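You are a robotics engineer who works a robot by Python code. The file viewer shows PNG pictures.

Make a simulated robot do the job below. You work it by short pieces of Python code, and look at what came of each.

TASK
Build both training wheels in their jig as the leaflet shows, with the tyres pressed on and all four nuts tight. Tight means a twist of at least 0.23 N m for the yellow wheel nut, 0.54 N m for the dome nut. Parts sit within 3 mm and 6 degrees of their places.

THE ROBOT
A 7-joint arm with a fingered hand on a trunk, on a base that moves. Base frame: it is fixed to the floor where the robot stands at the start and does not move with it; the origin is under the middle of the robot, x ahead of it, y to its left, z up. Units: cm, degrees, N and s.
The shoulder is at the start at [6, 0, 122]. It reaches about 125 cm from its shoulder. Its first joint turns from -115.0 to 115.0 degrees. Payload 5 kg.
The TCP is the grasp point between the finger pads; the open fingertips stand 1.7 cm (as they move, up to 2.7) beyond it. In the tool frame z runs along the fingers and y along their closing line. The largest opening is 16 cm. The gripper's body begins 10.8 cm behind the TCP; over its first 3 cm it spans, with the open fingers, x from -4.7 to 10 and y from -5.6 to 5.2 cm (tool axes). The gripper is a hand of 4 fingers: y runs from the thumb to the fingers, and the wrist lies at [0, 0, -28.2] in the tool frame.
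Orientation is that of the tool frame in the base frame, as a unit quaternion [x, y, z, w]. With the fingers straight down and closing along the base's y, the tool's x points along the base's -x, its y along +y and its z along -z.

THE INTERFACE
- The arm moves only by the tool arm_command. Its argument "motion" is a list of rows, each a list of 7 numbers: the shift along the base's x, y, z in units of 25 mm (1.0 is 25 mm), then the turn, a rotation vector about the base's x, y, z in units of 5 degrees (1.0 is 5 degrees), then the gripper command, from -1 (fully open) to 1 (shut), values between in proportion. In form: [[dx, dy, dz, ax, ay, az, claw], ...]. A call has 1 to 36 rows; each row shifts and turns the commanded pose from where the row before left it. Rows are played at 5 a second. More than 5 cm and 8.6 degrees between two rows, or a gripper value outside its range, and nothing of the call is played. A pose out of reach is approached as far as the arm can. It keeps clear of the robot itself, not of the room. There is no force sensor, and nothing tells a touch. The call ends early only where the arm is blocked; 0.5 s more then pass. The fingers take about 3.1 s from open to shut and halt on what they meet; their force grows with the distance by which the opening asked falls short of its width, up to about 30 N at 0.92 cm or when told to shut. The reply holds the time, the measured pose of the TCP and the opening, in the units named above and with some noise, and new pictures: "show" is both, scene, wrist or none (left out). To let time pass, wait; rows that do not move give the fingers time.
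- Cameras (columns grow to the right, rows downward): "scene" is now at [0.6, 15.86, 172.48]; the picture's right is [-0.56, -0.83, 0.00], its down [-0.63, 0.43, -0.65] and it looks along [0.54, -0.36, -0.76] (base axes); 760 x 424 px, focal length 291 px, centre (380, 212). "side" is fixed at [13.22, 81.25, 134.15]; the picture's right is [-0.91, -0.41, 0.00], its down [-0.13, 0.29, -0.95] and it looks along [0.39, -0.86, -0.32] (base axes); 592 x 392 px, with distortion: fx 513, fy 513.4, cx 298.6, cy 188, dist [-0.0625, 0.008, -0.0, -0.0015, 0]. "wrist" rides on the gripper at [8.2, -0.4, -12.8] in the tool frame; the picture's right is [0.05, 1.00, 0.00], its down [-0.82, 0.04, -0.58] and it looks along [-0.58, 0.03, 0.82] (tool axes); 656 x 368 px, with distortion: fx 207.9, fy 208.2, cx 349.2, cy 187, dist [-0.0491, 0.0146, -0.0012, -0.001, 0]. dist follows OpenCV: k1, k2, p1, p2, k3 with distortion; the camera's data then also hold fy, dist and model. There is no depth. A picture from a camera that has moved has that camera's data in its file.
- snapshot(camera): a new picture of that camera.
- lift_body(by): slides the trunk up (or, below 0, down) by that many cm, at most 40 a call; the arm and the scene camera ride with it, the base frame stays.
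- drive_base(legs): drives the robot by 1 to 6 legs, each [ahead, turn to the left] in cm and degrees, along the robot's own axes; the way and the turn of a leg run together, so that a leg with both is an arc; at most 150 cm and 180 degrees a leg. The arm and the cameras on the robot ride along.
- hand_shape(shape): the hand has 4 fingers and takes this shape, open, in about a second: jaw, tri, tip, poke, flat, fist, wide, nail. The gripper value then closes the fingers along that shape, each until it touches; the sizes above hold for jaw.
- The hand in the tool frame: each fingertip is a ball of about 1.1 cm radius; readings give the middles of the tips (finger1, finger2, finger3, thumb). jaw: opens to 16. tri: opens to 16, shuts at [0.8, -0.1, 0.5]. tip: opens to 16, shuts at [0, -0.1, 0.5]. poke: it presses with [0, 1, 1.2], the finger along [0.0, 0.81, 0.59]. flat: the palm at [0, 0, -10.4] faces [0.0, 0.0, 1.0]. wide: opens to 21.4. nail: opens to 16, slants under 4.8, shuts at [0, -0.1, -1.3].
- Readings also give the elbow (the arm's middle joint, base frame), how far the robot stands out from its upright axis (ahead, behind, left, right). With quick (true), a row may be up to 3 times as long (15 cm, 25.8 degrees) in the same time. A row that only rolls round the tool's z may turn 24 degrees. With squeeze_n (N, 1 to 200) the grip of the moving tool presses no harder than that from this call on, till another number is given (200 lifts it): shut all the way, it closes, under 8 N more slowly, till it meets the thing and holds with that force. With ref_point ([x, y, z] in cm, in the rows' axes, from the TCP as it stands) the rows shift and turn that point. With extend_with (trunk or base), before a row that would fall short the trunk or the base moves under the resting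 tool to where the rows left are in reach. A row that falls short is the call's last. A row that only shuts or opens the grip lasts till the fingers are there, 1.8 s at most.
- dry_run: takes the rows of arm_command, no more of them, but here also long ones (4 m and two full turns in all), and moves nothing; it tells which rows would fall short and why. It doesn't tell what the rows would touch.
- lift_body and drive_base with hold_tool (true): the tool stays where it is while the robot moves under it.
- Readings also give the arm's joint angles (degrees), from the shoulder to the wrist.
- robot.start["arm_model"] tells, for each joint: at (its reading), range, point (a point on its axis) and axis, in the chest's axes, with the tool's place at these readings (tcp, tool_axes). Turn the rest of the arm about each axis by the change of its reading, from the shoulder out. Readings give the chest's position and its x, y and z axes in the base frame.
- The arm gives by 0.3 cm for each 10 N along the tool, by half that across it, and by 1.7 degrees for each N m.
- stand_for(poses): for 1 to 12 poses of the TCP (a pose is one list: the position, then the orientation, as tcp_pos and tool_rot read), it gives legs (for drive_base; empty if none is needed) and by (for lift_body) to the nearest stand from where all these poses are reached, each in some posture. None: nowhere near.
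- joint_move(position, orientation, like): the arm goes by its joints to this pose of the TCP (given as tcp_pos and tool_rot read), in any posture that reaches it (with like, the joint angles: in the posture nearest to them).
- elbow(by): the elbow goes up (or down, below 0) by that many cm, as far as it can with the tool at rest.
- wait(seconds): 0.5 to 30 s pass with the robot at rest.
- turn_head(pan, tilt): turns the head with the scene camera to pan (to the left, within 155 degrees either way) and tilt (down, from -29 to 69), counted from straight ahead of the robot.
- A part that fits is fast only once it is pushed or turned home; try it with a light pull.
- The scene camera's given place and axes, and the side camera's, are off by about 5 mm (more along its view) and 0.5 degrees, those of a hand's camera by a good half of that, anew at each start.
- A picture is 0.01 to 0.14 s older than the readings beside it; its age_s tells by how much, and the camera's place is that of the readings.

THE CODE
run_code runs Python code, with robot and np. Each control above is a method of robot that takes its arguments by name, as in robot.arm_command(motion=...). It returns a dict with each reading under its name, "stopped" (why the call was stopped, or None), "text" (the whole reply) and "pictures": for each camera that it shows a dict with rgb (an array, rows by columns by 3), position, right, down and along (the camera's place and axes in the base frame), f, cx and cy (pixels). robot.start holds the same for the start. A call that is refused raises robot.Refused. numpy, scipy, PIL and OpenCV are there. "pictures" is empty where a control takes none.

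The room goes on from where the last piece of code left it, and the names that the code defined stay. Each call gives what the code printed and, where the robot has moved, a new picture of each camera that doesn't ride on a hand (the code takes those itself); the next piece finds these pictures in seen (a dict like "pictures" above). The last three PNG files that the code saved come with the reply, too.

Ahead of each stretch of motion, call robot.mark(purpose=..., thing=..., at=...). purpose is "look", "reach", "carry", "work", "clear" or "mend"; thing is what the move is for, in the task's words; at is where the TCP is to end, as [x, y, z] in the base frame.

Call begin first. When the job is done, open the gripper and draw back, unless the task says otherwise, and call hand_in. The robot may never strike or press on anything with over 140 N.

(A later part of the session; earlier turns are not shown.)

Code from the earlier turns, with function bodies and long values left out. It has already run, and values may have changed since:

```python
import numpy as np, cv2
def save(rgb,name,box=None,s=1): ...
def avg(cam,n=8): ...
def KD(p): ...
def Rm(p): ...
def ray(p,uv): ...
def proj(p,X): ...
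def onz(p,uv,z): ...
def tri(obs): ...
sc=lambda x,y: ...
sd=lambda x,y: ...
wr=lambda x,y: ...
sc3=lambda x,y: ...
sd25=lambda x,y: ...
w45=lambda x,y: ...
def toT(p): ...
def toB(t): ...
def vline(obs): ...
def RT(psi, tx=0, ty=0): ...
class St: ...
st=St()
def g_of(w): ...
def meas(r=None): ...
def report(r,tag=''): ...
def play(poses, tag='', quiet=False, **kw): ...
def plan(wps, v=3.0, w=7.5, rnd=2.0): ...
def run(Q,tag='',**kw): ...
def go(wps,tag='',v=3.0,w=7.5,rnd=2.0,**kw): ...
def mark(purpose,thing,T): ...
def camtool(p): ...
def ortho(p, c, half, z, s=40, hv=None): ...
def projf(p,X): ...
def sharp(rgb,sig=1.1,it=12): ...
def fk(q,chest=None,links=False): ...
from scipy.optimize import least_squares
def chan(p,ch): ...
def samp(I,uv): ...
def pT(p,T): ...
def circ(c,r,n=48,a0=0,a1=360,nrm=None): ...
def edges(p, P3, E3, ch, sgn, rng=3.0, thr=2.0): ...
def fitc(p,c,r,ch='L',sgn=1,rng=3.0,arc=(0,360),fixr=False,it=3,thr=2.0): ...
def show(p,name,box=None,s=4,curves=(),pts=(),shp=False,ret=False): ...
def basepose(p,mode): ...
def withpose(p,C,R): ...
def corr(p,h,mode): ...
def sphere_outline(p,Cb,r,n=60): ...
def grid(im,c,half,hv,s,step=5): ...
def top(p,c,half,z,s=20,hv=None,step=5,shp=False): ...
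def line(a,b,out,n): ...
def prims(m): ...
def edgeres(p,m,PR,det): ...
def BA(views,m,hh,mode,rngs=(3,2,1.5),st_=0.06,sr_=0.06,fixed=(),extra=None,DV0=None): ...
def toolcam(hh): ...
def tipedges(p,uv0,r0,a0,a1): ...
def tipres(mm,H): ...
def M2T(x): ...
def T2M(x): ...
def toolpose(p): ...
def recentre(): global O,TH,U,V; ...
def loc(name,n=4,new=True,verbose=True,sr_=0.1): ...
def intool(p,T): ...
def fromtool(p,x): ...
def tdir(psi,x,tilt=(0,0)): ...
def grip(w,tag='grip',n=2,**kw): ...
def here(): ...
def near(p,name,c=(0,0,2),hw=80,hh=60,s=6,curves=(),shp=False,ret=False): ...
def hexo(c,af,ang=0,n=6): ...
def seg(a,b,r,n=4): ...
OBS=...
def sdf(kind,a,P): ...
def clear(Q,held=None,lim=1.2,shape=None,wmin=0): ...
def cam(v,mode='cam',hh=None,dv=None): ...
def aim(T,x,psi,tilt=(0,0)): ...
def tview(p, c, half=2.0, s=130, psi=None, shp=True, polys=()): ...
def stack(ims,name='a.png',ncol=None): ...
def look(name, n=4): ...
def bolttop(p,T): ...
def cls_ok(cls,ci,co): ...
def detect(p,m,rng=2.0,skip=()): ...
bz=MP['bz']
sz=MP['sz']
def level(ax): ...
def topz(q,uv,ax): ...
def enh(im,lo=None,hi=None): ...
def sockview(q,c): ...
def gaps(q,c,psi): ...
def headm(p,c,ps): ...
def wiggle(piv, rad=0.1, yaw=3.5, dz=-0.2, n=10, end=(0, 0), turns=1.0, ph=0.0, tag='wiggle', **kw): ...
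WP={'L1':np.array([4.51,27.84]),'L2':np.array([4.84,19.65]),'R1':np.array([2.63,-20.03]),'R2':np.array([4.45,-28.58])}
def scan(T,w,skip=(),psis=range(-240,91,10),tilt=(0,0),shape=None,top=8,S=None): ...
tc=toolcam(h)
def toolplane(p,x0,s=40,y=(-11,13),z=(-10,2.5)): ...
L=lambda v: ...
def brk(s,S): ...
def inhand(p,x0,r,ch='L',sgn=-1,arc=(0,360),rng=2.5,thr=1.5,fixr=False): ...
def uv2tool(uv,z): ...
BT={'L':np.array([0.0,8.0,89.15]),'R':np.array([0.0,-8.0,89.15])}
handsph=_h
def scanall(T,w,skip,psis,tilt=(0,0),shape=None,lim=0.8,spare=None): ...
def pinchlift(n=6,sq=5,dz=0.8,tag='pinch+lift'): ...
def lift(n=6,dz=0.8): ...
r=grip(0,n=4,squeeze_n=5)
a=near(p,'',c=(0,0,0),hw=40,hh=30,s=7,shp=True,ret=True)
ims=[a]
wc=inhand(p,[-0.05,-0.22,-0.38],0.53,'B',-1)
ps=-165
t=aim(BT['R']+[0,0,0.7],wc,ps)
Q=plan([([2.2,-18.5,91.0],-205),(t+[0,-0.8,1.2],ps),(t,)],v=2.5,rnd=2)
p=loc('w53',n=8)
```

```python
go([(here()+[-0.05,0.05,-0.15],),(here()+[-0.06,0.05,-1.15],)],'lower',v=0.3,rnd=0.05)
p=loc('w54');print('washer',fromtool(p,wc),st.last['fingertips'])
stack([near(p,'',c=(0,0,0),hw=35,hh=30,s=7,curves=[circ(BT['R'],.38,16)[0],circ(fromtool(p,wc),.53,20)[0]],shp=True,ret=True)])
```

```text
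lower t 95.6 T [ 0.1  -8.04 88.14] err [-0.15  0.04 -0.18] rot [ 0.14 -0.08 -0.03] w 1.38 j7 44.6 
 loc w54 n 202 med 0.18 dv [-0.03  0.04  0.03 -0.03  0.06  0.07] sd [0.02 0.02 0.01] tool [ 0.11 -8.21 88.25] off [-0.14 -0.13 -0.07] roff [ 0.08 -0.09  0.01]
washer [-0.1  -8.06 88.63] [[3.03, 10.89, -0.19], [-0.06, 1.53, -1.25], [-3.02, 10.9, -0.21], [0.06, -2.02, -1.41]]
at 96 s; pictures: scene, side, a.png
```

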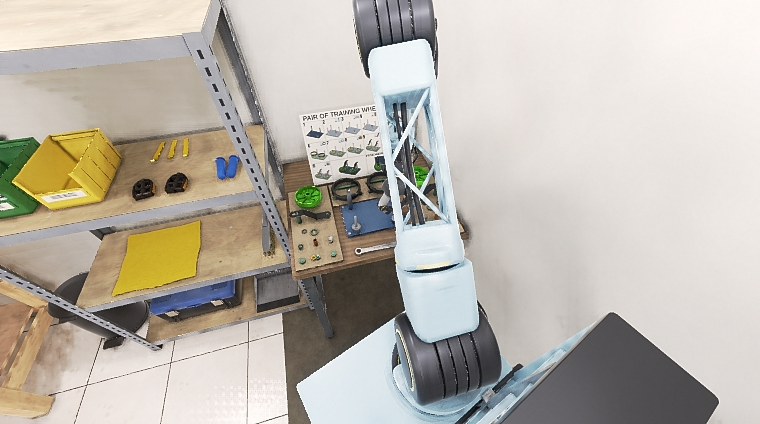

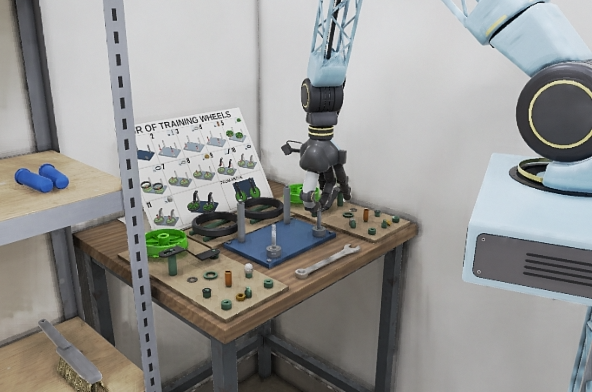

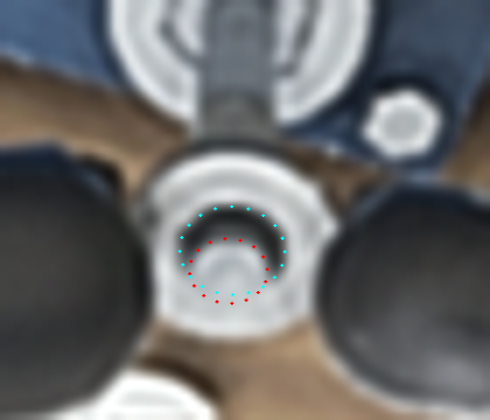

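```python
Q=plan([(aim([0,-8,86.8],wc,-165),-165),(aim([0,-8,84.0],wc,-163),-163)],v=0.9,rnd=0.5)
_h=handsph;handsph=lambda w,shape=None,spare=None:_h(w,shape,True);b=clear(Q,wmin=1.5);handsph=_h
run(Q,'slide')
mark('clear','first right washer',[0,-8,92])
grip(3.2,n=1)
p=loc('w55')
a=near(p,'',c=(0,0,-1),hw=40,hh=55,s=5,curves=[circ(BT['R'],.38,16)[0],circ([0,-8,sz+.25],1.05,30)[0]],shp=True,ret=True)
ims=[a]
for S,c,vs_ in(('R',[-3,-24.2],['w1','w2','w3','w4','w6','w13','w49','w52']),('L',[-3,24.2],['w13','w14','w15','w17','w18','w43'])):
    ob=[]
    for v in vs_:
        q=L(v);f=fitc(q,c+[84.4],0.55,'R',-1,rng=3,thr=2)
        if f and f['n']>36: ob.append((q,f['uv']));print(S,v,f['c'],round(f['r'],2),f['n'])
    x,e=tri(ob);print(S,toT(x),e)
q=L('w4');ims.append(tview(q,[-3,-24.2,84.4],2.5,110,polys=[circ([-3,-24.2,84.4],.75,24)[0],circ([-3,-24.2,81],.75,24)[0]]))
q=L('w14');ims.append(tview(q,[-3,24.2,84.4],2.5,110,polys=[circ([-3,24.2,84.4],.75,24)[0],circ([-3,24.2,81],.75,24)[0]]))
stack(ims)
```

```text
clear: {'boltR': (0.17, '22%', [0.0, -2.0, -1.0]), 'domeR': (0.73, '96%', [-3.0, 10.0, 0.0]), 'sockR': (0.77, '96%', [0.0, 2.0, -1.0]), 'boardR': (1.19, '96%', [3.0, 10.0, 0.0])}
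slide t 97.7 T [ 0.33 -7.88 83.69] err [-0.02  0.13 -0.  ] rot [0.18 0.18 0.26] w 1.33 j7 42.2 
grip t 99.4 T [ 0.37 -7.89 83.69] err [ 0.02  0.13 -0.  ] rot [0.18 0.18 0.14] w 3.2 j7 42.2 
  tips [0.03, 2.63, -1.19] [0.04, -2.86, -1.48]
 loc w55 n 120 med 0.11 dv [ 0.01  0.03 -0.04 -0.01 -0.01 -0.03] sd [0.02 0.02 0.01] tool [ 0.41 -8.02 83.68] off [ 0.06 -0.   -0.01] roff [0.12 0.17 0.25]
R w1 [ -3.01 -24.07  84.4 ] 0.43 48
R w2 [ -3.04 -24.11  84.4 ] 0.45 47
R w3 [ -3.   -24.12  84.4 ] 0.46 48
R w4 [ -3.01 -24.1   84.4 ] 0.47 47
R w6 [ -3.01 -24.11  84.4 ] 0.47 48
R w13 [ -3.   -24.09  84.4 ] 0.47 48
R [ -3.01 -24.11  84.39] [array([-0.3, -0. ]), array([0.3, 0.1]), array([-0.1, -0.2]), array([-0., -0.]), array([-0. , -0.1]), array([-0.1, -0.2])]
L w13 [-3.01 24.17 84.4 ] 0.45 48
L w14 [-3.03 24.15 84.4 ] 0.47 48
L w15 [-3.01 24.12 84.4 ] 0.5 48
L w17 [-3.03 24.15 84.4 ] 0.48 48
L w18 [-3.04 24.14 84.4 ] 0.39 48
L w43 [-3.06 24.15 84.4 ] 0.51 48
L [-3.03 24.14 84.42] [array([-0. , -0.2]), array([-0. , -0.1]), array([ 0.4, -0.1]), array([-0. , -0.1]), array([0. , 0.2]), array([-0.4,  0.5])]
at 99 s; pictures: scene, side, a.png
```

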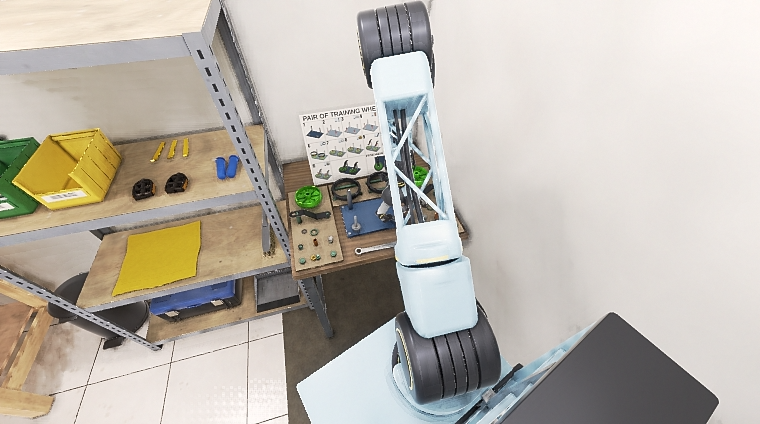

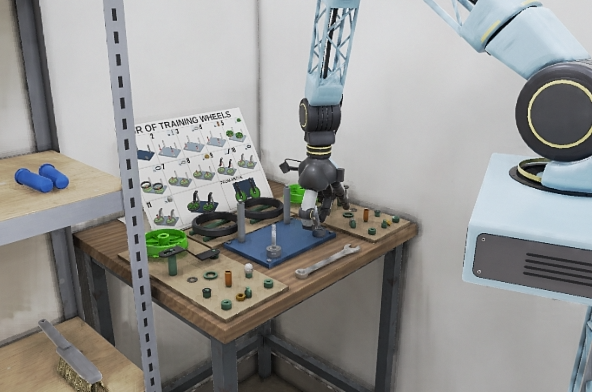

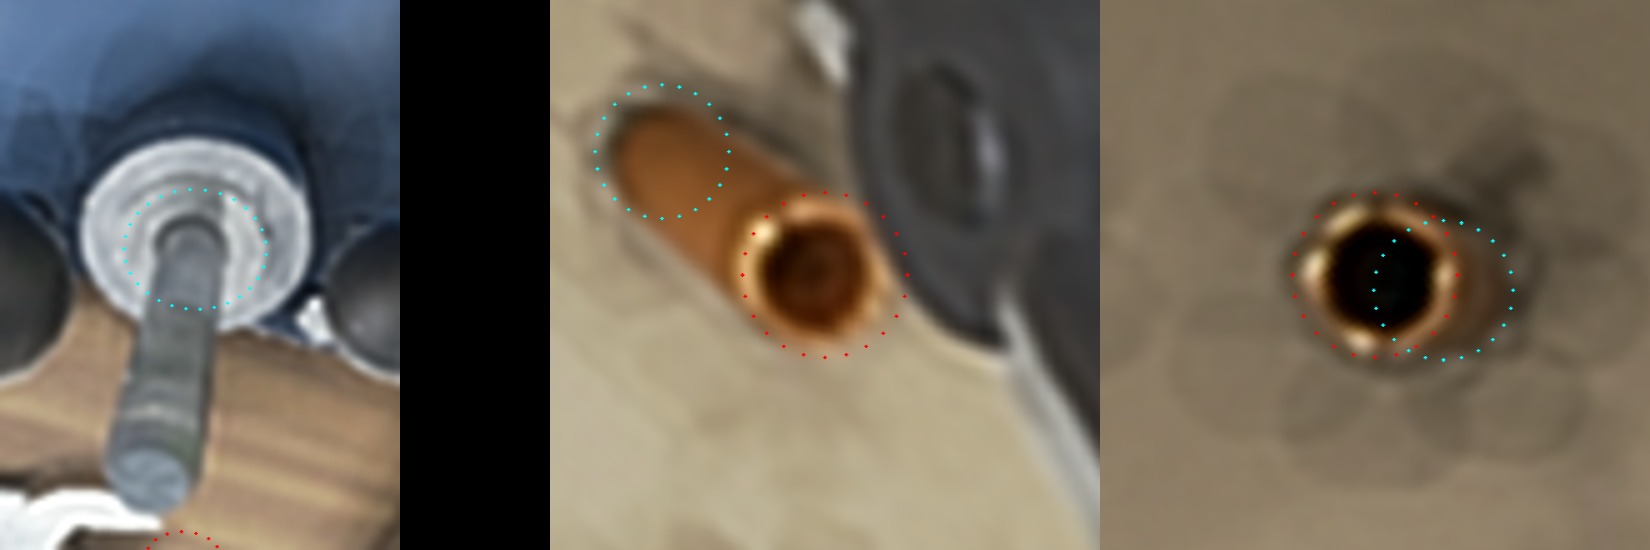

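```python
p=loc('w55',n=10);D2=avg('side',8)
uv0=projf(tc,[0,0,-1])[0];uvt=np.array([int(uv0[0]-40)+148/5-.5,int(uv0[1]-55)+480/5-.5]);print(toT(onz(p,uvt,89.1)),toT(onz(p,uvt,89.6)))
stack([near(p,'',c=(0,0,-1),hw=35,hh=58,s=8,curves=[circ(BT['R'],.38,16)[0],circ([0,-8,sz+.25],1.05,30)[0]],shp=True,ret=True),show(D2,'',(295,185,345,245),14,[np.array([[0,-8,89.15],[0,-8,83.15]])],ret=True)])
```

```text
loc w55 n 120 med 0.12 dv [ 0.01  0.03 -0.03 -0.01 -0.02 -0.03] sd [0.02 0.02 0.01] tool [ 0.41 -8.02 83.68] off [ 0.06 -0.   -0.01] roff [0.12 0.16 0.25]
[ 0.88 -7.32 89.1 ] [ 1.37 -7.19 89.6 ]
at 99 s; pictures: a.png
```

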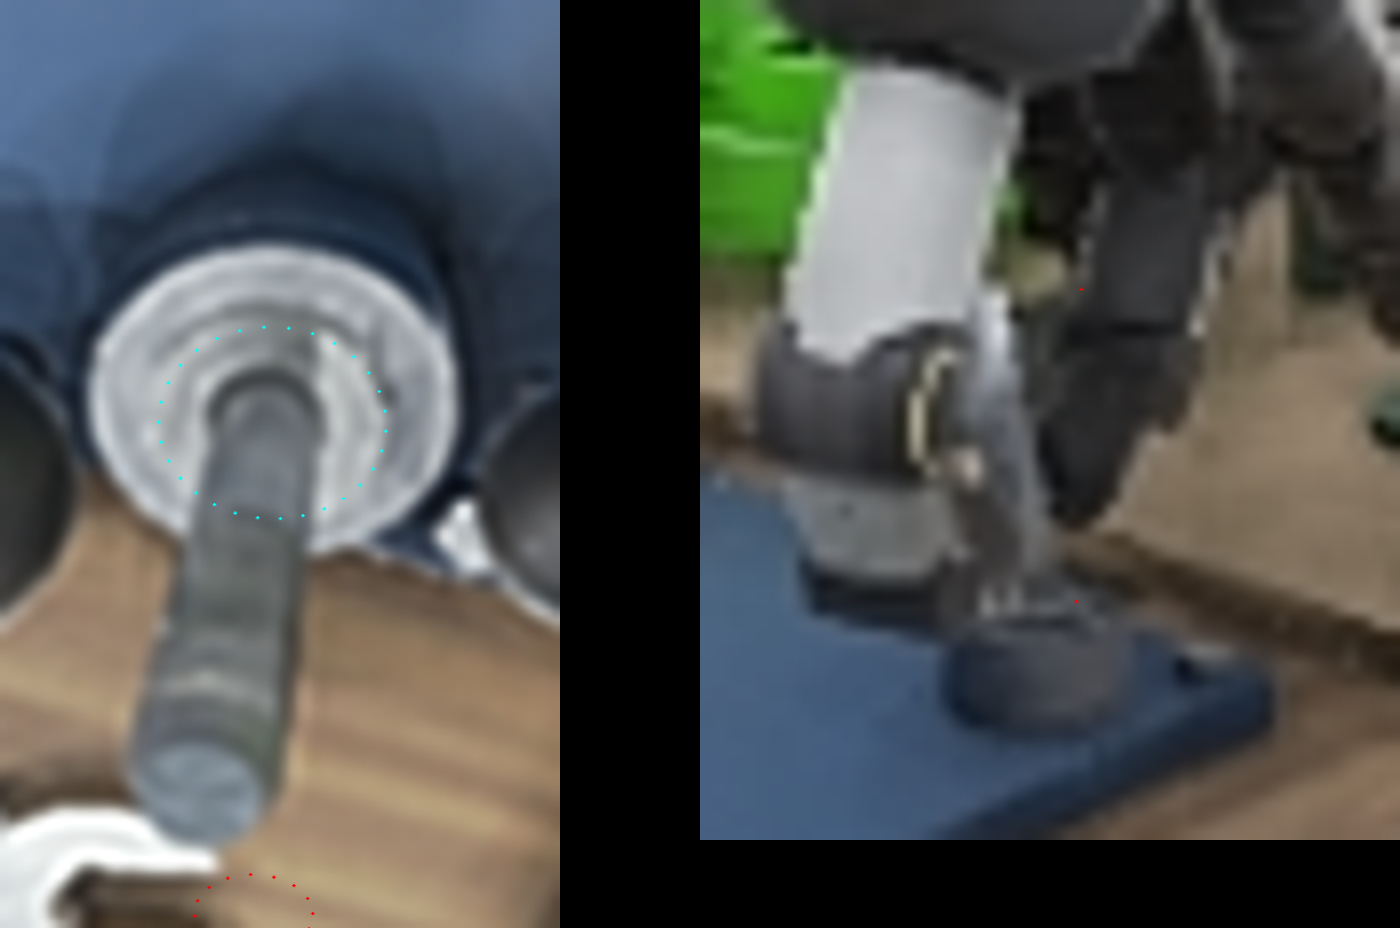

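```python
mark('mend','right axle bolt',[0.2,-8.2,86.6])
xg=[-0.03,-0.2,-1.28]
t=aim([0.72,-7.44,88.0],xg,-163);go([(t,)],'to bolt',v=1.2)
p=loc('w56');f=fitc(p,[0.88,-7.32,89.1],0.38,'L',1,rng=4,thr=2,arc=(120,300));print(f and (f['c'],f['n'],intool(p,f['c'])),intool(p,[0.72,-7.44,88]))
a=near(p,'',c=(0,0,-1),hw=35,hh=40,s=6,curves=[circ([0.88,-7.32,89.1],.38,16)[0]],shp=True,ret=True);stack([a])
```

```text
to bolt t 100.8 T [ 0.7  -7.47 86.69] err [-0.05  0.15 -0.04] rot [0.11 0.03 0.14] w 3.2 j7 43.4 
 loc w56 n 192 med 0.20 dv [ 0.01  0.   -0.1  -0.02  0.03  0.03] sd [0.02 0.02 0.01] tool [ 0.6  -7.61 86.74] off [-0.15  0.01  0.  ] roff [0.1  0.09 0.25]
(array([ 0.77, -7.37, 89.1 ]), 48, array([ 0.23, -0.18, -2.36])) [ 0.16 -0.13 -1.26]
at 101 s; pictures: scene, side, a.png
```

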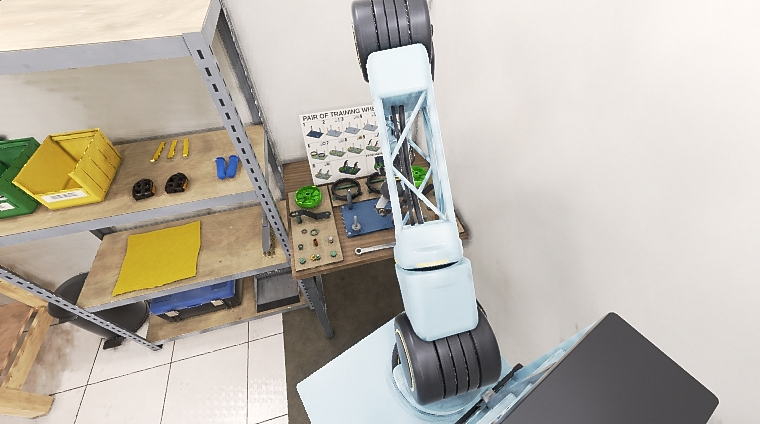

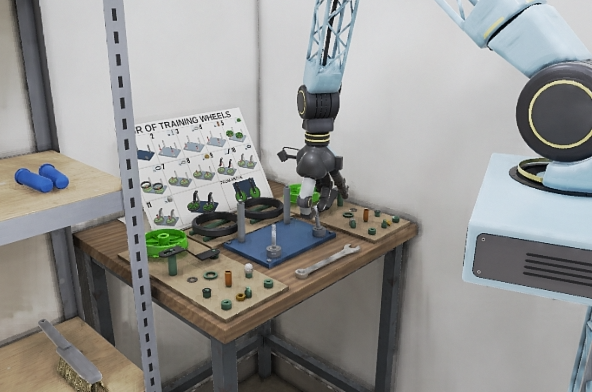

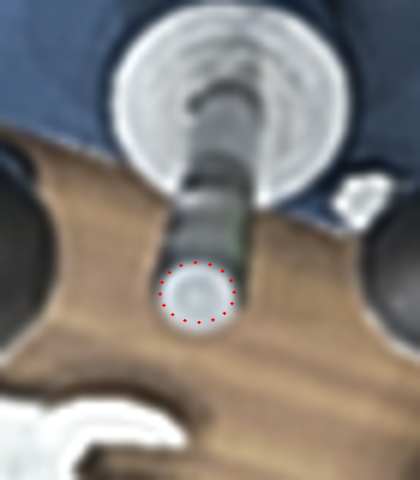

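```python
grip(0,n=3,squeeze_n=8)
go([(here()+[-0.60,-0.52,-0.1],),(here()+[-0.62,-0.53,-0.3],)],'upright',v=0.25,rnd=0.05)
p=loc('w57');f=fitc(p,[0,-8,89.15],0.38,'L',1,rng=4,thr=2,arc=(120,300));print(f and (f['c'],f['n']))
a=near(p,'',c=(0,0,-1),hw=35,hh=40,s=6,curves=[circ(BT['R'],.38,16)[0]],shp=True,ret=True)
grip(3.0,n=1)
p=loc('w58');f=fitc(p,[0,-8,89.15],0.38,'L',1,rng=4,thr=2,arc=(120,300));print(f and (f['c'],f['n']))
stack([a,near(p,'',c=(0,0,-1),hw=35,hh=40,s=6,curves=[circ(BT['R'],.38,16)[0],circ([0,-8,sz+.25],1.05,30)[0]],shp=True,ret=True)])
```

```text
grip t 103.3 T [ 0.7  -7.5  86.65] err [-0.05  0.11 -0.08] rot [0.07 0.14 0.14] w 0.43 j7 43.4 
  tips [0.0, 1.24, -1.15] [0.02, -1.8, -1.46]
upright t 104.7 T [-0.01 -7.96 86.45] err [-0.14  0.18  0.02] rot [0.22 0.07 0.14] w 0.49 j7 42.5 
 loc w57 n 177 med 0.19 dv [-0.07 -0.05 -0.1  -0.07  0.07  0.03] sd [0.02 0.02 0.01] tool [ 0.   -8.15 86.48] off [-0.12 -0.    0.04] roff [0.11 0.17 0.27]
(array([ 0.04, -7.85, 89.15]), 48)
grip t 106.6 T [-0.04 -7.91 86.47] err [-0.17  0.24  0.04] rot [0.18 0.18 0.14] w 3.05 j7 42.6 
  tips [0.12, 2.55, -1.28] [0.05, -2.8, -1.37]
 loc w58 n 195 med 0.19 dv [-0.   -0.02  0.03  0.02  0.08 -0.01] sd [0.02 0.02 0.01] tool [ 0.02 -8.12 86.36] off [-0.11  0.03 -0.08] roff [0.07 0.23 0.3 ]
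(array([-0.07, -7.99, 89.15]), 48)
at 107 s; pictures: scene, side, a.png
```

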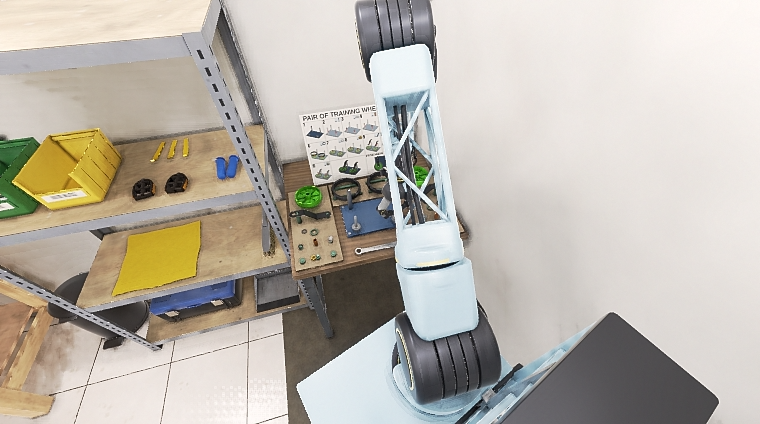

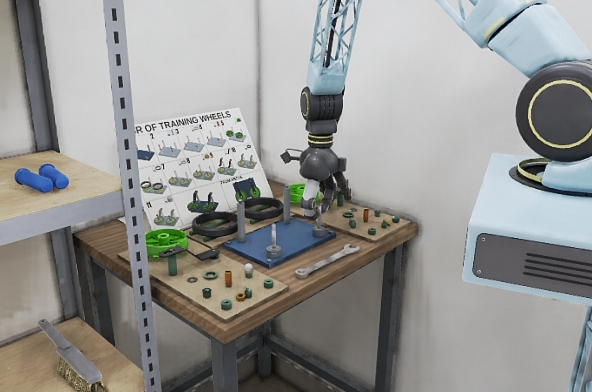

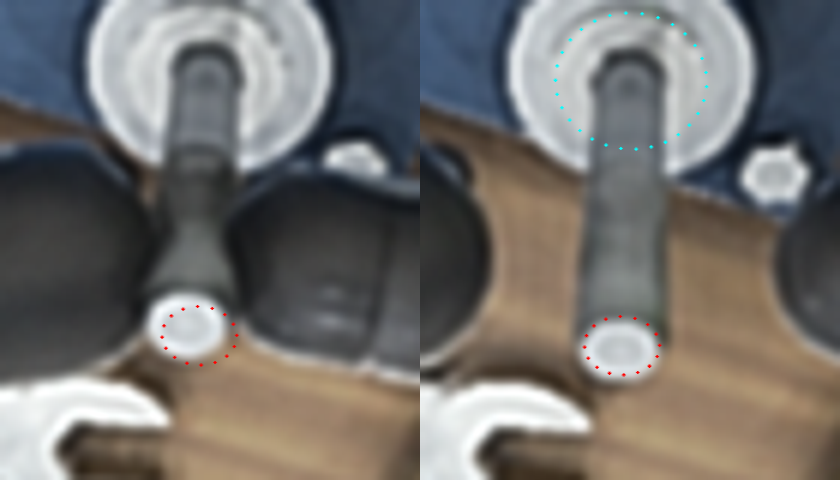

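```python
BT['R']=np.array([-0.04,-8.0,89.17])
SL={'R':np.array([-3.01,-24.11]),'L':np.array([-3.03,24.14])}
OBS['domeR']=('cyl',[-1.74,-19.74,0.98,82.95]);OBS['pegDL']=('cyl',[-3.1,18.5,1.0,84.3])
for S in 'RL':
    Sp=np.vstack([handsph(3.2,'jaw'),handsph(0.2,'jaw')])
    print(S,scan([*SL[S],84.1],3.2,('slv'+S,),psis=range(-240,91,10),S=Sp,top=14))
```

```text
R [(0.8, 90, 'domeR'), (0.8, -160, 'domeR'), (0.6, -150, 'pegBR'), (0.4, 0, 'domeR'), (0.3, 80, 'domeR'), (0.3, -30, 'domeR'), (0.3, -170, 'domeR'), (0.2, -10, 'domeR'), (0.2, -20, 'domeR'), (0.2, -110, 'domeR'), (0.2, -120, 'pegBR'), (0.2, -140, 'pegBR'), (0.2, -220, 'pegBR'), (0.2, -240, 'pegBR')]
L [(0.9, -90, 'pegDL'), (0.8, 90, 'pegDL'), (0.8, 80, 'pegBL'), (0.7, -80, 'pegBL'), (0.6, 70, 'pegBL'), (0.6, -30, 'pegBL'), (0.6, -70, 'pegBL'), (0.6, -100, 'pegDL'), (0.5, 20, 'pegDL'), (0.5, -20, 'pegDL'), (0.4, 30, 'pegYL'), (0.4, -110, 'pegDL'), (0.2, 60, 'pegBL'), (0.2, 40, 'pegBL')]
at 107 s; pictures: none, as the robot has not moved
```

```python
mark('reach','right sleeve',[*SL['R'],84.1])
Q=plan([(here()+[0,0,4.5],),([-1.5,-14,93.5],-160)],v=2.5,rnd=2);clear(Q,lim=0.8);run(Q,'up')
r=robot.hand_shape(shape='jaw');st.shape='jaw';st.g=-1.0;report(r,'jaw')
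st.off=np.array([-0.15,0.0,-0.03])
t=aim([*SL['R'],83.55],[0,-0.18,0.5],-160)
Q=plan([(t+[0.2,1,7],-160,4.0),(t+[0,0,3.0],-160,3.2)],v=1.6,rnd=2);b=clear(Q);print(len(Q));run(Q,'reach')
p=loc('w59');print(st.last['fingertips']);e=intool(p,[*SL['R'],83.55]);print(e)
a=near(p,'',c=(0,0,1),hw=90,hh=55,s=5,curves=[circ([*SL['R'],84.4],.7,20)[0]],shp=True,ret=True);stack([a])
```

```text
clear: {}
up t 108.5 T [ -1.43 -14.09  93.63] err [ 0.07 -0.09  0.13] rot [-0.29 -0.22 -0.11] w 3.05 j7 37.3 
jaw t 109.4 T [ -1.44 -14.07  93.61] err [ 0.06 -0.07  0.11] rot [-0.39 -0.26  0.01] w 15.97 j7 37.3 
  clear: {}
15
reach t 112.9 T [ -2.76 -24.22  87.12] err [0.03 0.06 0.04] rot [-0.11 -0.04 -0.11] w 3.32 j7 27.1 
 loc w59 n 92 med 0.17 dv [-0.04  0.01 -0.03  0.04  0.02  0.09] sd [0.03 0.03 0.02] tool [ -2.87 -24.48  87.05] off [-0.08 -0.2  -0.03] roff [-0.17  0.01 -0.1 ]
[[2.98, 2.51, 0.59], [-0.01, 2.78, 0.62], [-2.98, 2.65, 0.63], [-0.04, -2.96, 0.41]]
[ 0.  -0.4  3.5]
at 113 s; pictures: scene, side, a.png
```

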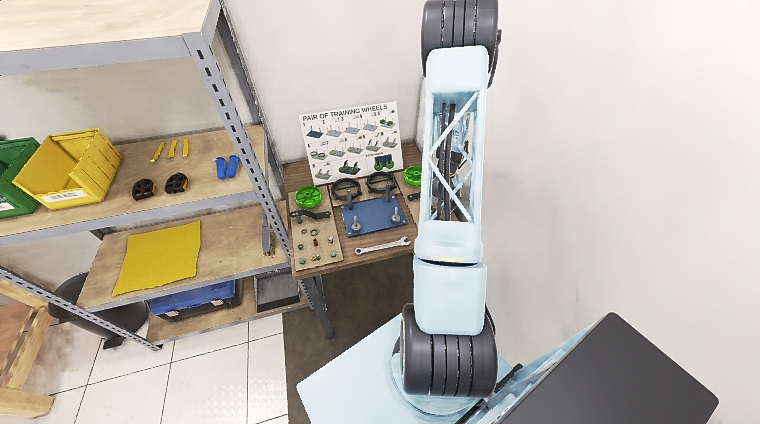

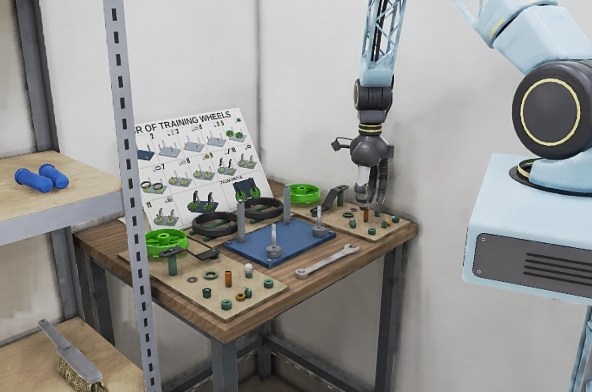

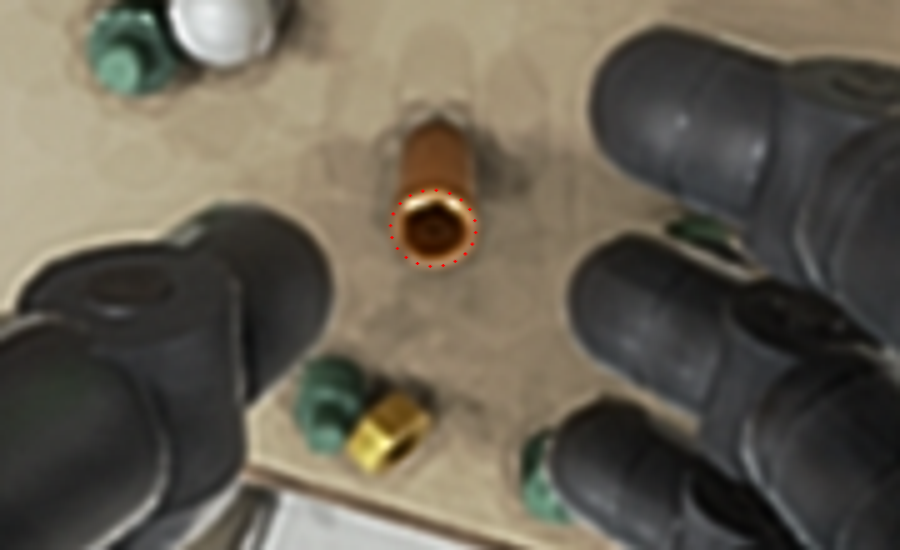

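```python
t=aim([*SL['R'],83.55],[0,-0.15,0.5],-160)
go([(t+[0,0,1.5],None,2.8),(t,)],'down',v=1.2,rnd=0.5)
p=loc('w60');e=intool(p,[*SL['R'],83.55]);print(e,st.last['fingertips'])
if abs(e[0])>0.15 or abs(e[1]+0.15)>0.2:
    go([(aim([*SL['R'],83.55],[0,-0.15,0.5],-160),)],'trim');p=loc('w60');print(intool(p,[*SL['R'],83.55]))
r=grip(0,n=3,squeeze_n=8);print(r['fingertips'])
p=loc('w61');sT=intool(p,[*SL['R'],84.4]);sB=intool(p,[*SL['R'],81.0]);print(sT,sB)
cur=lambda p:[circ(fromtool(p,sT),.68,20)[0],circ(fromtool(p,sB),.68,20)[0]]
a=near(p,'',c=(0,0,1.5),hw=35,hh=35,s=8,curves=cur(p),shp=True,ret=True)
mark('carry','right sleeve',[0,-8,87.5])
lift(5,0.9)
p=loc('w62',n=8);stack([a,near(p,'',c=(0,0,1.5),hw=35,hh=35,s=8,curves=cur(p),shp=True,ret=True)]);inhand(p,sT,0.5,'R',-1)
```

```text
down t 114.4 T [ -2.82 -24.15  84.04] err [ 0.06 -0.1  -0.04] rot [-0.11 -0.04  0.01] w 2.74 j7 26.5 
 loc w60 n 92 med 0.20 dv [ 0.06 -0.02  0.11  0.04  0.02  0.05] sd [0.02 0.03 0.01] tool [ -2.97 -24.22  84.02] off [-0.08 -0.17 -0.06] roff [-0.24 -0.    0.03]
[-0.   -0.12  0.47] [[3.08, 2.52, 0.54], [0.02, 2.42, 0.61], [-2.99, 2.54, 0.66], [-0.02, -2.63, 0.44]]
grip t 116.1 T [ -2.8  -24.11  84.03] err [ 0.08 -0.06 -0.05] rot [-0.11 -0.04 -0.11] w 0.69 j7 26.5 
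  tips [-0.02, 1.73, 0.63] [-0.01, -1.6, 0.31]
[[2.93, 0.77, 0.55], [-0.02, 1.73, 0.63], [-3.01, 0.91, 0.61], [-0.01, -1.6, 0.31]]
 loc w61 n 84 med 0.19 dv [ 0.06 -0.04  0.1  -0.    0.05  0.05] sd [0.03 0.03 0.01] tool [ -2.94 -24.21  84.01] off [-0.06 -0.15 -0.07] roff [-0.27  0.02  0.02]
[-0.03 -0.11 -0.39] [-0.03 -0.13  3.01]
lift t 117.6 T [ -2.96 -24.01  88.39] err [-0.08  0.04 -0.19] rot [-0.11 -0.04 -0.11] w 0.46 j7 27.4 
 loc w62 n 93 med 0.19 dv [-0.02 -0.05 -0.06  0.02  0.04  0.04] sd [0.03 0.03 0.02] tool [ -2.9  -24.21  88.29] off [-0.02 -0.15 -0.28] roff [-0.21 -0.05  0.03]
  inhand [-0.24  0.05 -0.39] r 0.62 n 11 rms 0.40
at 118 s; pictures: scene, side, a.png
```

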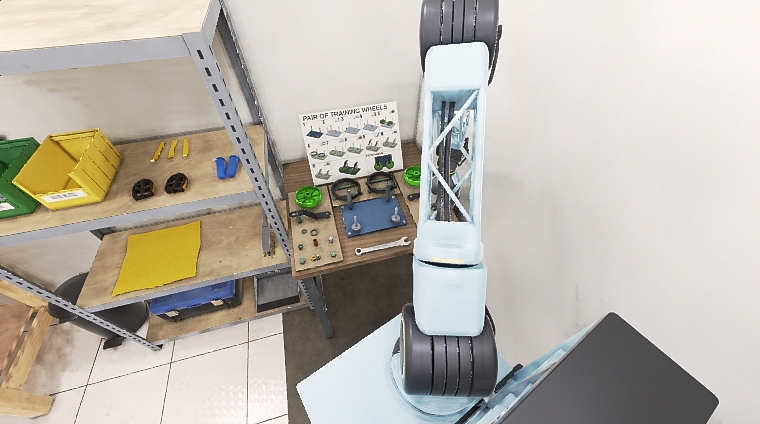

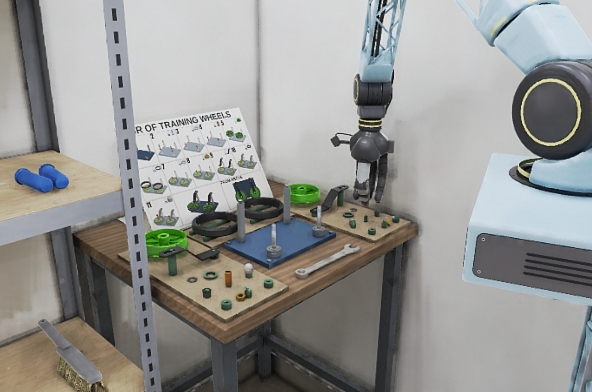

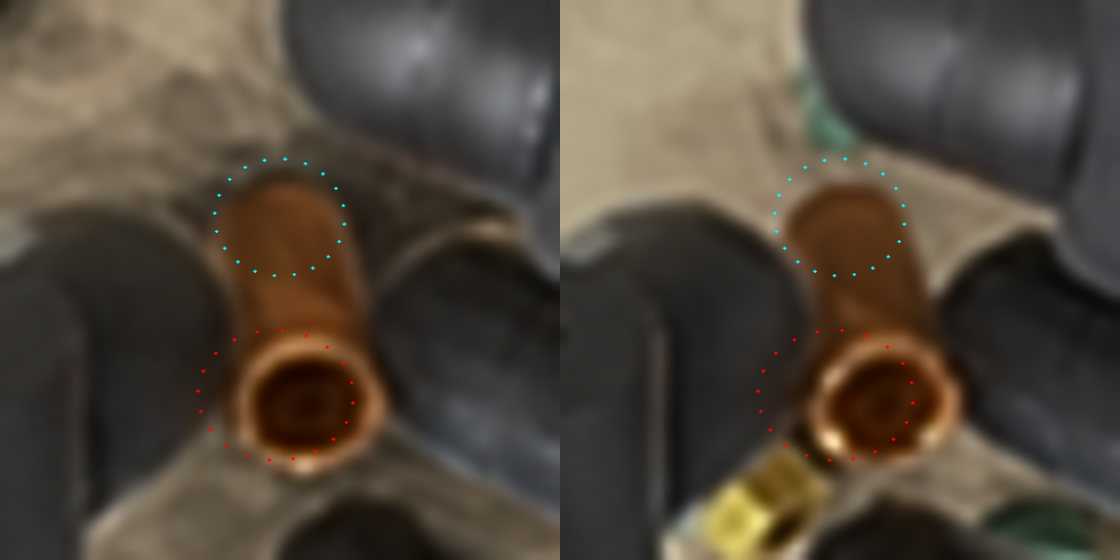

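```python
def fittool(p,x0,r,ch,sgn,arc=(0,360),rng=3,thr=1.5,nrm=None,fixr=False,n=40,free=(0,1)):
    # circle in the tool frame (normal nrm), seen by the hand camera
    I=chan(p,ch);x=np.r_[x0,r].astype(float);idx=list(free)+[3]
    for it in range(3):
        P,E=circ(x[:3],x[3],n,*arc,nrm=nrm);a=projf(tc,P);b=projf(tc,P+.01*E);t=np.gradient(a,axis=0);t/=np.linalg.norm(t,axis=1,keepdims=True);nn=np.stack([-t[:,1],t[:,0]],-1);nn*=np.sign(((b-a)*nn).sum(1))[:,None]
        rr=rng if it==0 else min(rng,2);s=np.arange(-rr,rr+.01,.1);pr=samp(I,a[:,None]+s[None,:,None]*nn[:,None]);d=-sgn*np.gradient(pr,s,axis=1);k=d.argmax(1);ok=(k>0)&(k<len(s)-1)&(d.max(1)>thr);m=a+s[k][:,None]*nn
        if ok.sum()<6: print('  no fit');return None
        def f(y):
            z=x.copy();z[idx]=y;return np.r_[((projf(tc,circ(z[:3],z[3],n,*arc,nrm=nrm)[0])-m)*nn).sum(1)[ok],(z[3]-r)*(300 if fixr else 1)]
        so=least_squares(f,x[idx],loss='cauchy',f_scale=.3);x[idx]=so.x
    print('  fit',x[:3],'r %.2f n %d/%d'%(x[3],(abs(so.fun[:-1])<.5).sum(),n));return x[:3]
def tcurve(c,r,n=20,nrm=None): return projf(tc,circ(c,r,n,nrm=nrm)[0])
nr=[0,-0.11,1]
sT=fittool(p,[-0.03,0.3,-0.39],0.5,'R',-1,nrm=nr);sB=fittool(p,[0,-0.05,2.6],0.65,'B',-1,arc=(-80,60),nrm=nr,fixr=True)
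tl=level(sB-sT);print(tl)
stack([near(p,'',c=(0,0,1.5),hw=25,hh=28,s=10,curves=[tcurve(sT,.65,nrm=nr),tcurve(sB,.65,nrm=nr)],shp=True,ret=True),show(avg('side',6),'',(350,175,390,235),9,ret=True)])
```

```text
fit [-0.11  0.32 -0.39] r 0.46 n 33/40
  fit [-0.08 -0.04  2.6 ] r 0.65 n 40/40
(np.float64(-6.945892313497366), np.float64(-0.5072780305155629))
at 118 s; pictures: a.png
```

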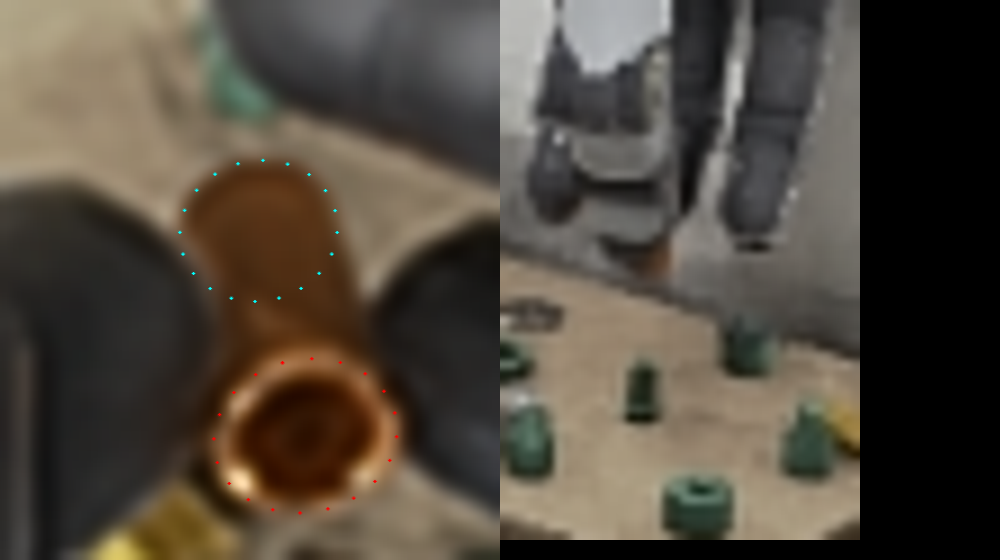

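```python
OBS['slvR']=('cyl',[-3,-24.15,.5,82.7]);sB=sB+[0.02,0,0]
st.off=np.array([-0.05,-0.05,-0.1]);ps=-160
t=aim(BT['R']+[0,0,0.6],sB,ps,tl)
hs=np.array(seg(sT,sB-[0,0,0.5],0.66))
Q=plan([([-2.5,-20,93.3],ps,None,tl),(t+[0,-0.6,1.0],),(t,)],v=2.5,rnd=2);b=clear(Q,hs,lim=0.8);run(Q,'carry')
p=loc('w63',n=8);fittool(p,sT,0.46,'R',-1,nrm=nr);print('bottom',fromtool(p,sB),'top',fromtool(p,sT))
stack([near(p,'',c=(0,0,3),hw=35,hh=40,s=8,curves=[circ(BT['R'],.38,16)[0],tcurve(sB,.65,nrm=nr),circ([0,-8,sz],1.75)[0]],shp=True,ret=True)])
```

```text
clear: {'boltR': (0.61, '96%', 'held')}
carry t 120.0 T [-0.08 -7.53 92.62] err [-0.08  0.13  0.16] rot [-0.01 -0.09 -0.1 ] w 0.42 j7 48.5 
 loc w63 n 167 med 0.19 dv [-0.11 -0.02 -0.12 -0.05  0.07  0.05] sd [0.03 0.02 0.01] tool [-0.07 -7.76 92.64] off [-0.07 -0.1   0.18] roff [-0.08 -0.05 -0.07]
  fit [-0.11  0.23 -0.39] r 0.48 n 39/40
bottom [-0.06 -8.05 90.05] top [-0.08 -8.05 93.07]
at 120 s; pictures: scene, side, a.png
```

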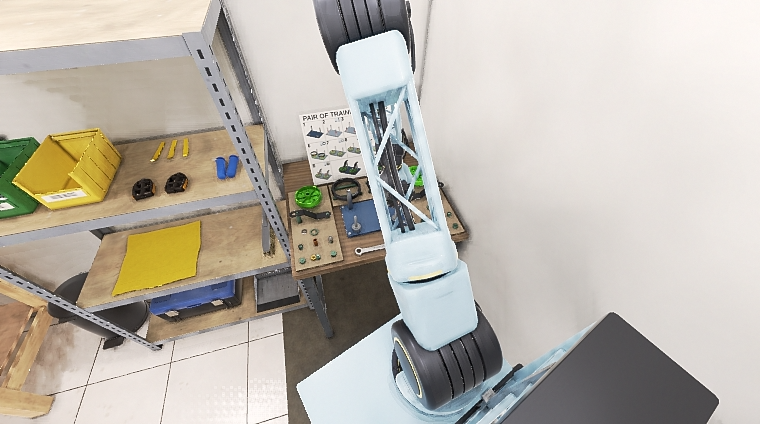

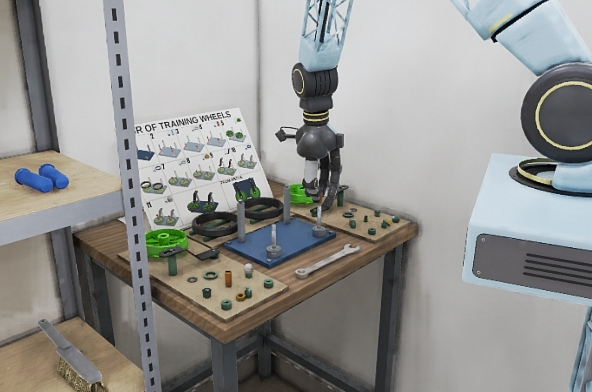

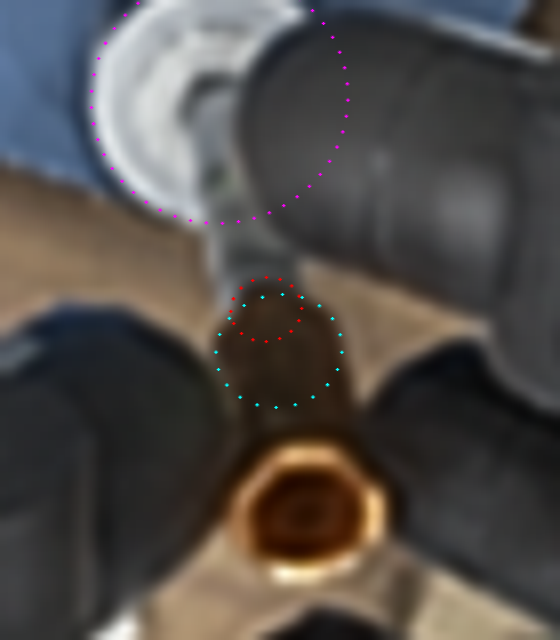

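```python
go([(here()+[0.02,0.07,-0.3],),(here()+[0.02,0.07,-1.5],)],'lower',v=0.3,rnd=0.05)
p=loc('w64',n=6);fittool(p,sT,0.46,'R',-1,nrm=nr);print('bottom',fromtool(p,sB),'top',fromtool(p,sT))
stack([near(p,'',c=(0,0,3),hw=35,hh=40,s=7,curves=[circ(BT['R'],.38,16)[0],tcurve(sB,.65,nrm=nr),circ([0,-8,sz],1.75)[0]],shp=True,ret=True)])
```

```text
lower t 121.9 T [-0.1  -7.38 90.79] err [-0.12  0.21 -0.17] rot [ 0.13 -0.16 -0.09] w 0.42 j7 48.0 
 loc w64 n 163 med 0.20 dv [ 0.01  0.12  0.01 -0.06 -0.05 -0.09] sd [0.03 0.02 0.01] tool [-0.05 -7.61 90.85] off [-0.07 -0.01 -0.11] roff [-0.04 -0.01 -0.03]
  fit [-0.1   0.23 -0.39] r 0.49 n 40/40
bottom [-0.04 -7.89 88.26] top [-0.06 -7.9  91.27]
at 122 s; pictures: scene, side, a.png
```

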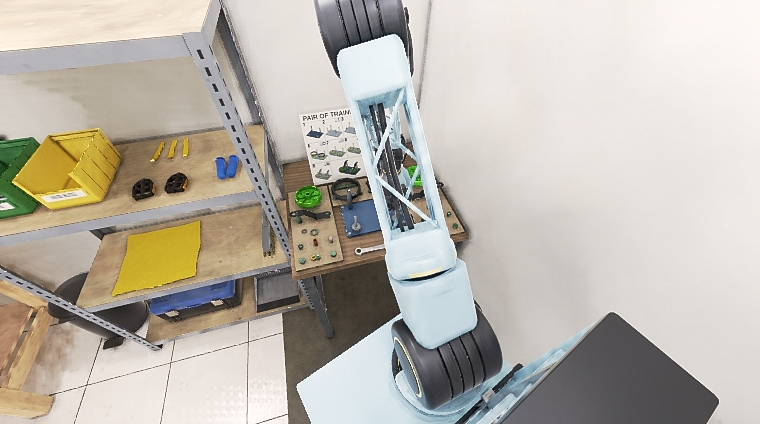

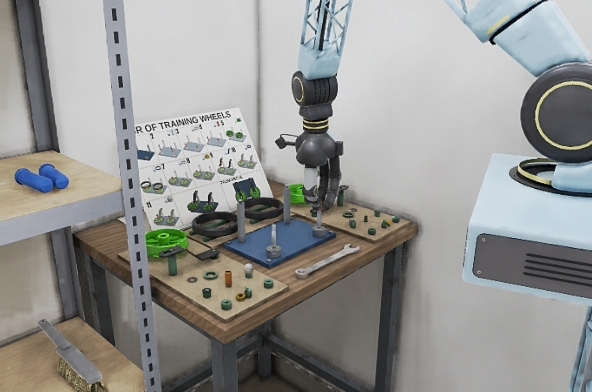

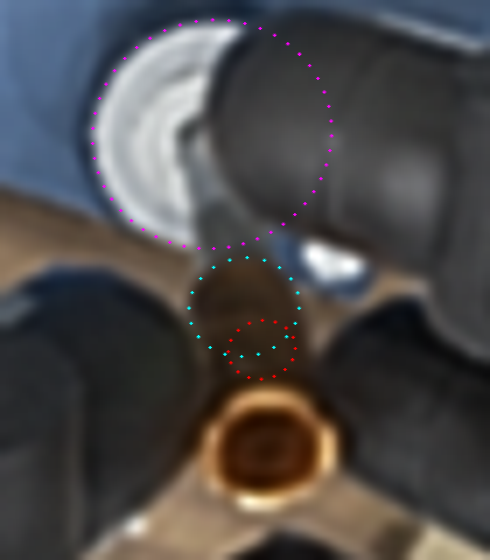

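```python
go([(here()+[0.03,-0.07,-0.8],),(here()+[0.04,-0.07,-3.2],)],'slide',v=0.7,rnd=0.1)
p=loc('w65');print('bottom',fromtool(p,sB))
mark('clear','right sleeve',[0,-8,93])
grip(3.2,n=1)
p=loc('w66');f=fitc(p,[0,-8,89.15],0.38,'L',1,rng=4,thr=2,arc=(120,300));print(f and (f['c'],f['n']))
stack([near(p,'',c=(0,0,1),hw=40,hh=45,s=7,curves=[circ(BT['R'],.38,16)[0],circ([0,-8,sz+.25+3.0],.65,20)[0],circ([0,-8,sz+.25],.65,20)[0]],shp=True,ret=True)])
```

```text
slide t 123.8 T [ 0.02 -7.43 87.66] err [-0.04  0.24 -0.1 ] rot [ 0.13 -0.16 -0.09] w 0.42 j7 47.3 
 loc w65 n 125 med 0.20 dv [-0.1  -0.07  0.07  0.11 -0.01 -0.03] sd [0.03 0.02 0.01] tool [-0.02 -7.61 87.67] off [-0.07  0.06 -0.08] roff [-0.04 -0.04  0.02]
bottom [-0.   -7.89 85.09]
grip t 125.5 T [ 0.03 -7.42 87.67] err [-0.03  0.24 -0.09] rot [ 0.13 -0.16 -0.09] w 3.01 j7 47.3 
  tips [-0.05, 2.65, 0.65] [0.02, -2.96, 0.39]
 loc w66 n 141 med 0.19 dv [-0.06 -0.06  0.05  0.09  0.04 -0.05] sd [0.02 0.02 0.01] tool [ 0.02 -7.6  87.67] off [-0.04  0.07 -0.09] roff [-0.06  0.   -0.01]
(array([-0.02, -7.99, 89.15]), 48)
at 126 s; pictures: scene, side, a.png
```

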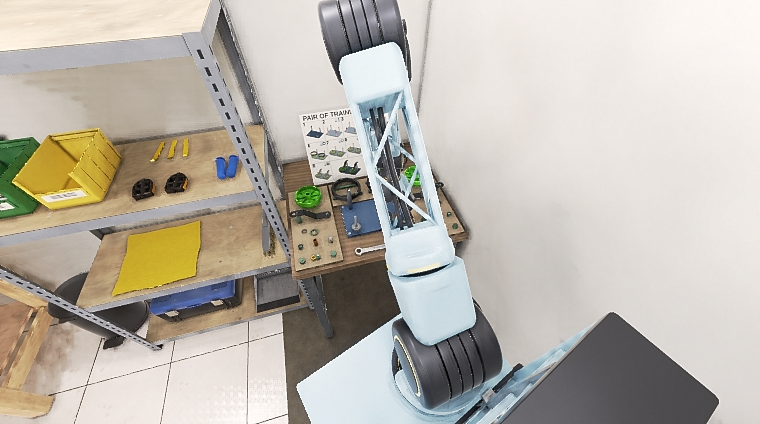

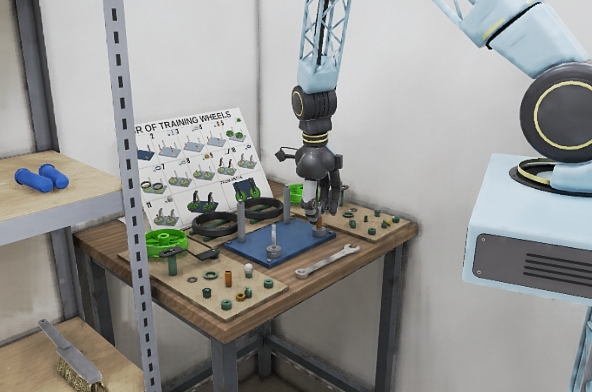

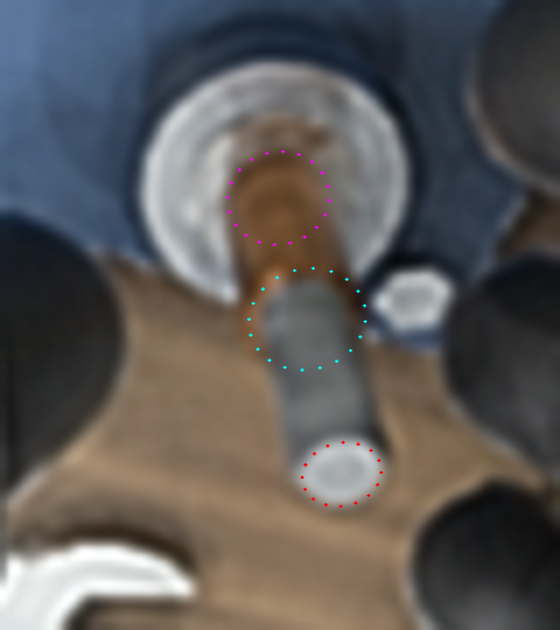

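```python
BT['R']=np.array([-0.02,-7.99,89.15])
mark('reach','left sleeve',[*SL['L'],84.1])
st.off=np.array([-0.05,0.08,0.0]);ps=-90
t=aim([*SL['L'],83.55],[0,-0.05,0.5],ps)
Q=plan([(here()+[0,0,4.8],None,None,(-3,0)),([-1.5,8,93],-120,None,(0,0)),(t+[0,-1,6.5],ps),(t+[0,0,2.6],ps,3.0)],v=3,rnd=2.5);b=clear(Q,lim=0.8);run(Q,'reach')
p=loc('w67');e=intool(p,[*SL['L'],83.55]);print(e)
t=aim([*SL['L'],83.55],[0,-0.05,0.5],ps)
go([(t+[0,0,1.5],None,2.7),(t,)],'down',v=1.2,rnd=0.5)
p=loc('w68');e=intool(p,[*SL['L'],83.55]);print(e,st.last['fingertips'])
stack([near(p,'',c=(0,0,1),hw=70,hh=45,s=5,curves=[circ([*SL['L'],84.4],.68,20)[0]],shp=True,ret=True)])
```

```text
clear: {}
reach t 129.0 T [-2.96 24.3  86.37] err [-0.03  0.24 -0.28] rot [ 0.16  0.03 -0.03] w 2.97 j7 20.1 
 loc w67 n 122 med 0.11 dv [-0.   -0.01  0.01 -0.02  0.06 -0.04] sd [0.03 0.02 0.03] tool [-2.86 24.06 86.43] off [ 0.07  0.   -0.22] roff [0.18 0.05 0.04]
[ 0.07 -0.17  2.88]
down t 129.8 T [-3.15 24.41 84.13] err [-0.1   0.27 -0.14] rot [ 0.16  0.03 -0.03] w 2.71 j7 20.1 
 loc w68 n 110 med 0.10 dv [-0.07  0.07 -0.11  0.02  0.09 -0.05] sd [0.03 0.02 0.03] tool [-3.05 24.19 84.06] off [ 0.    0.05 -0.21] roff [ 0.2  -0.04  0.05]
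[-0.05  0.02  0.51] [[2.96, 2.49, 0.74], [-0.1, 2.39, 0.66], [-3.05, 2.44, 0.56], [0.03, -2.7, 0.39]]
at 130 s; pictures: scene, side, a.png
```

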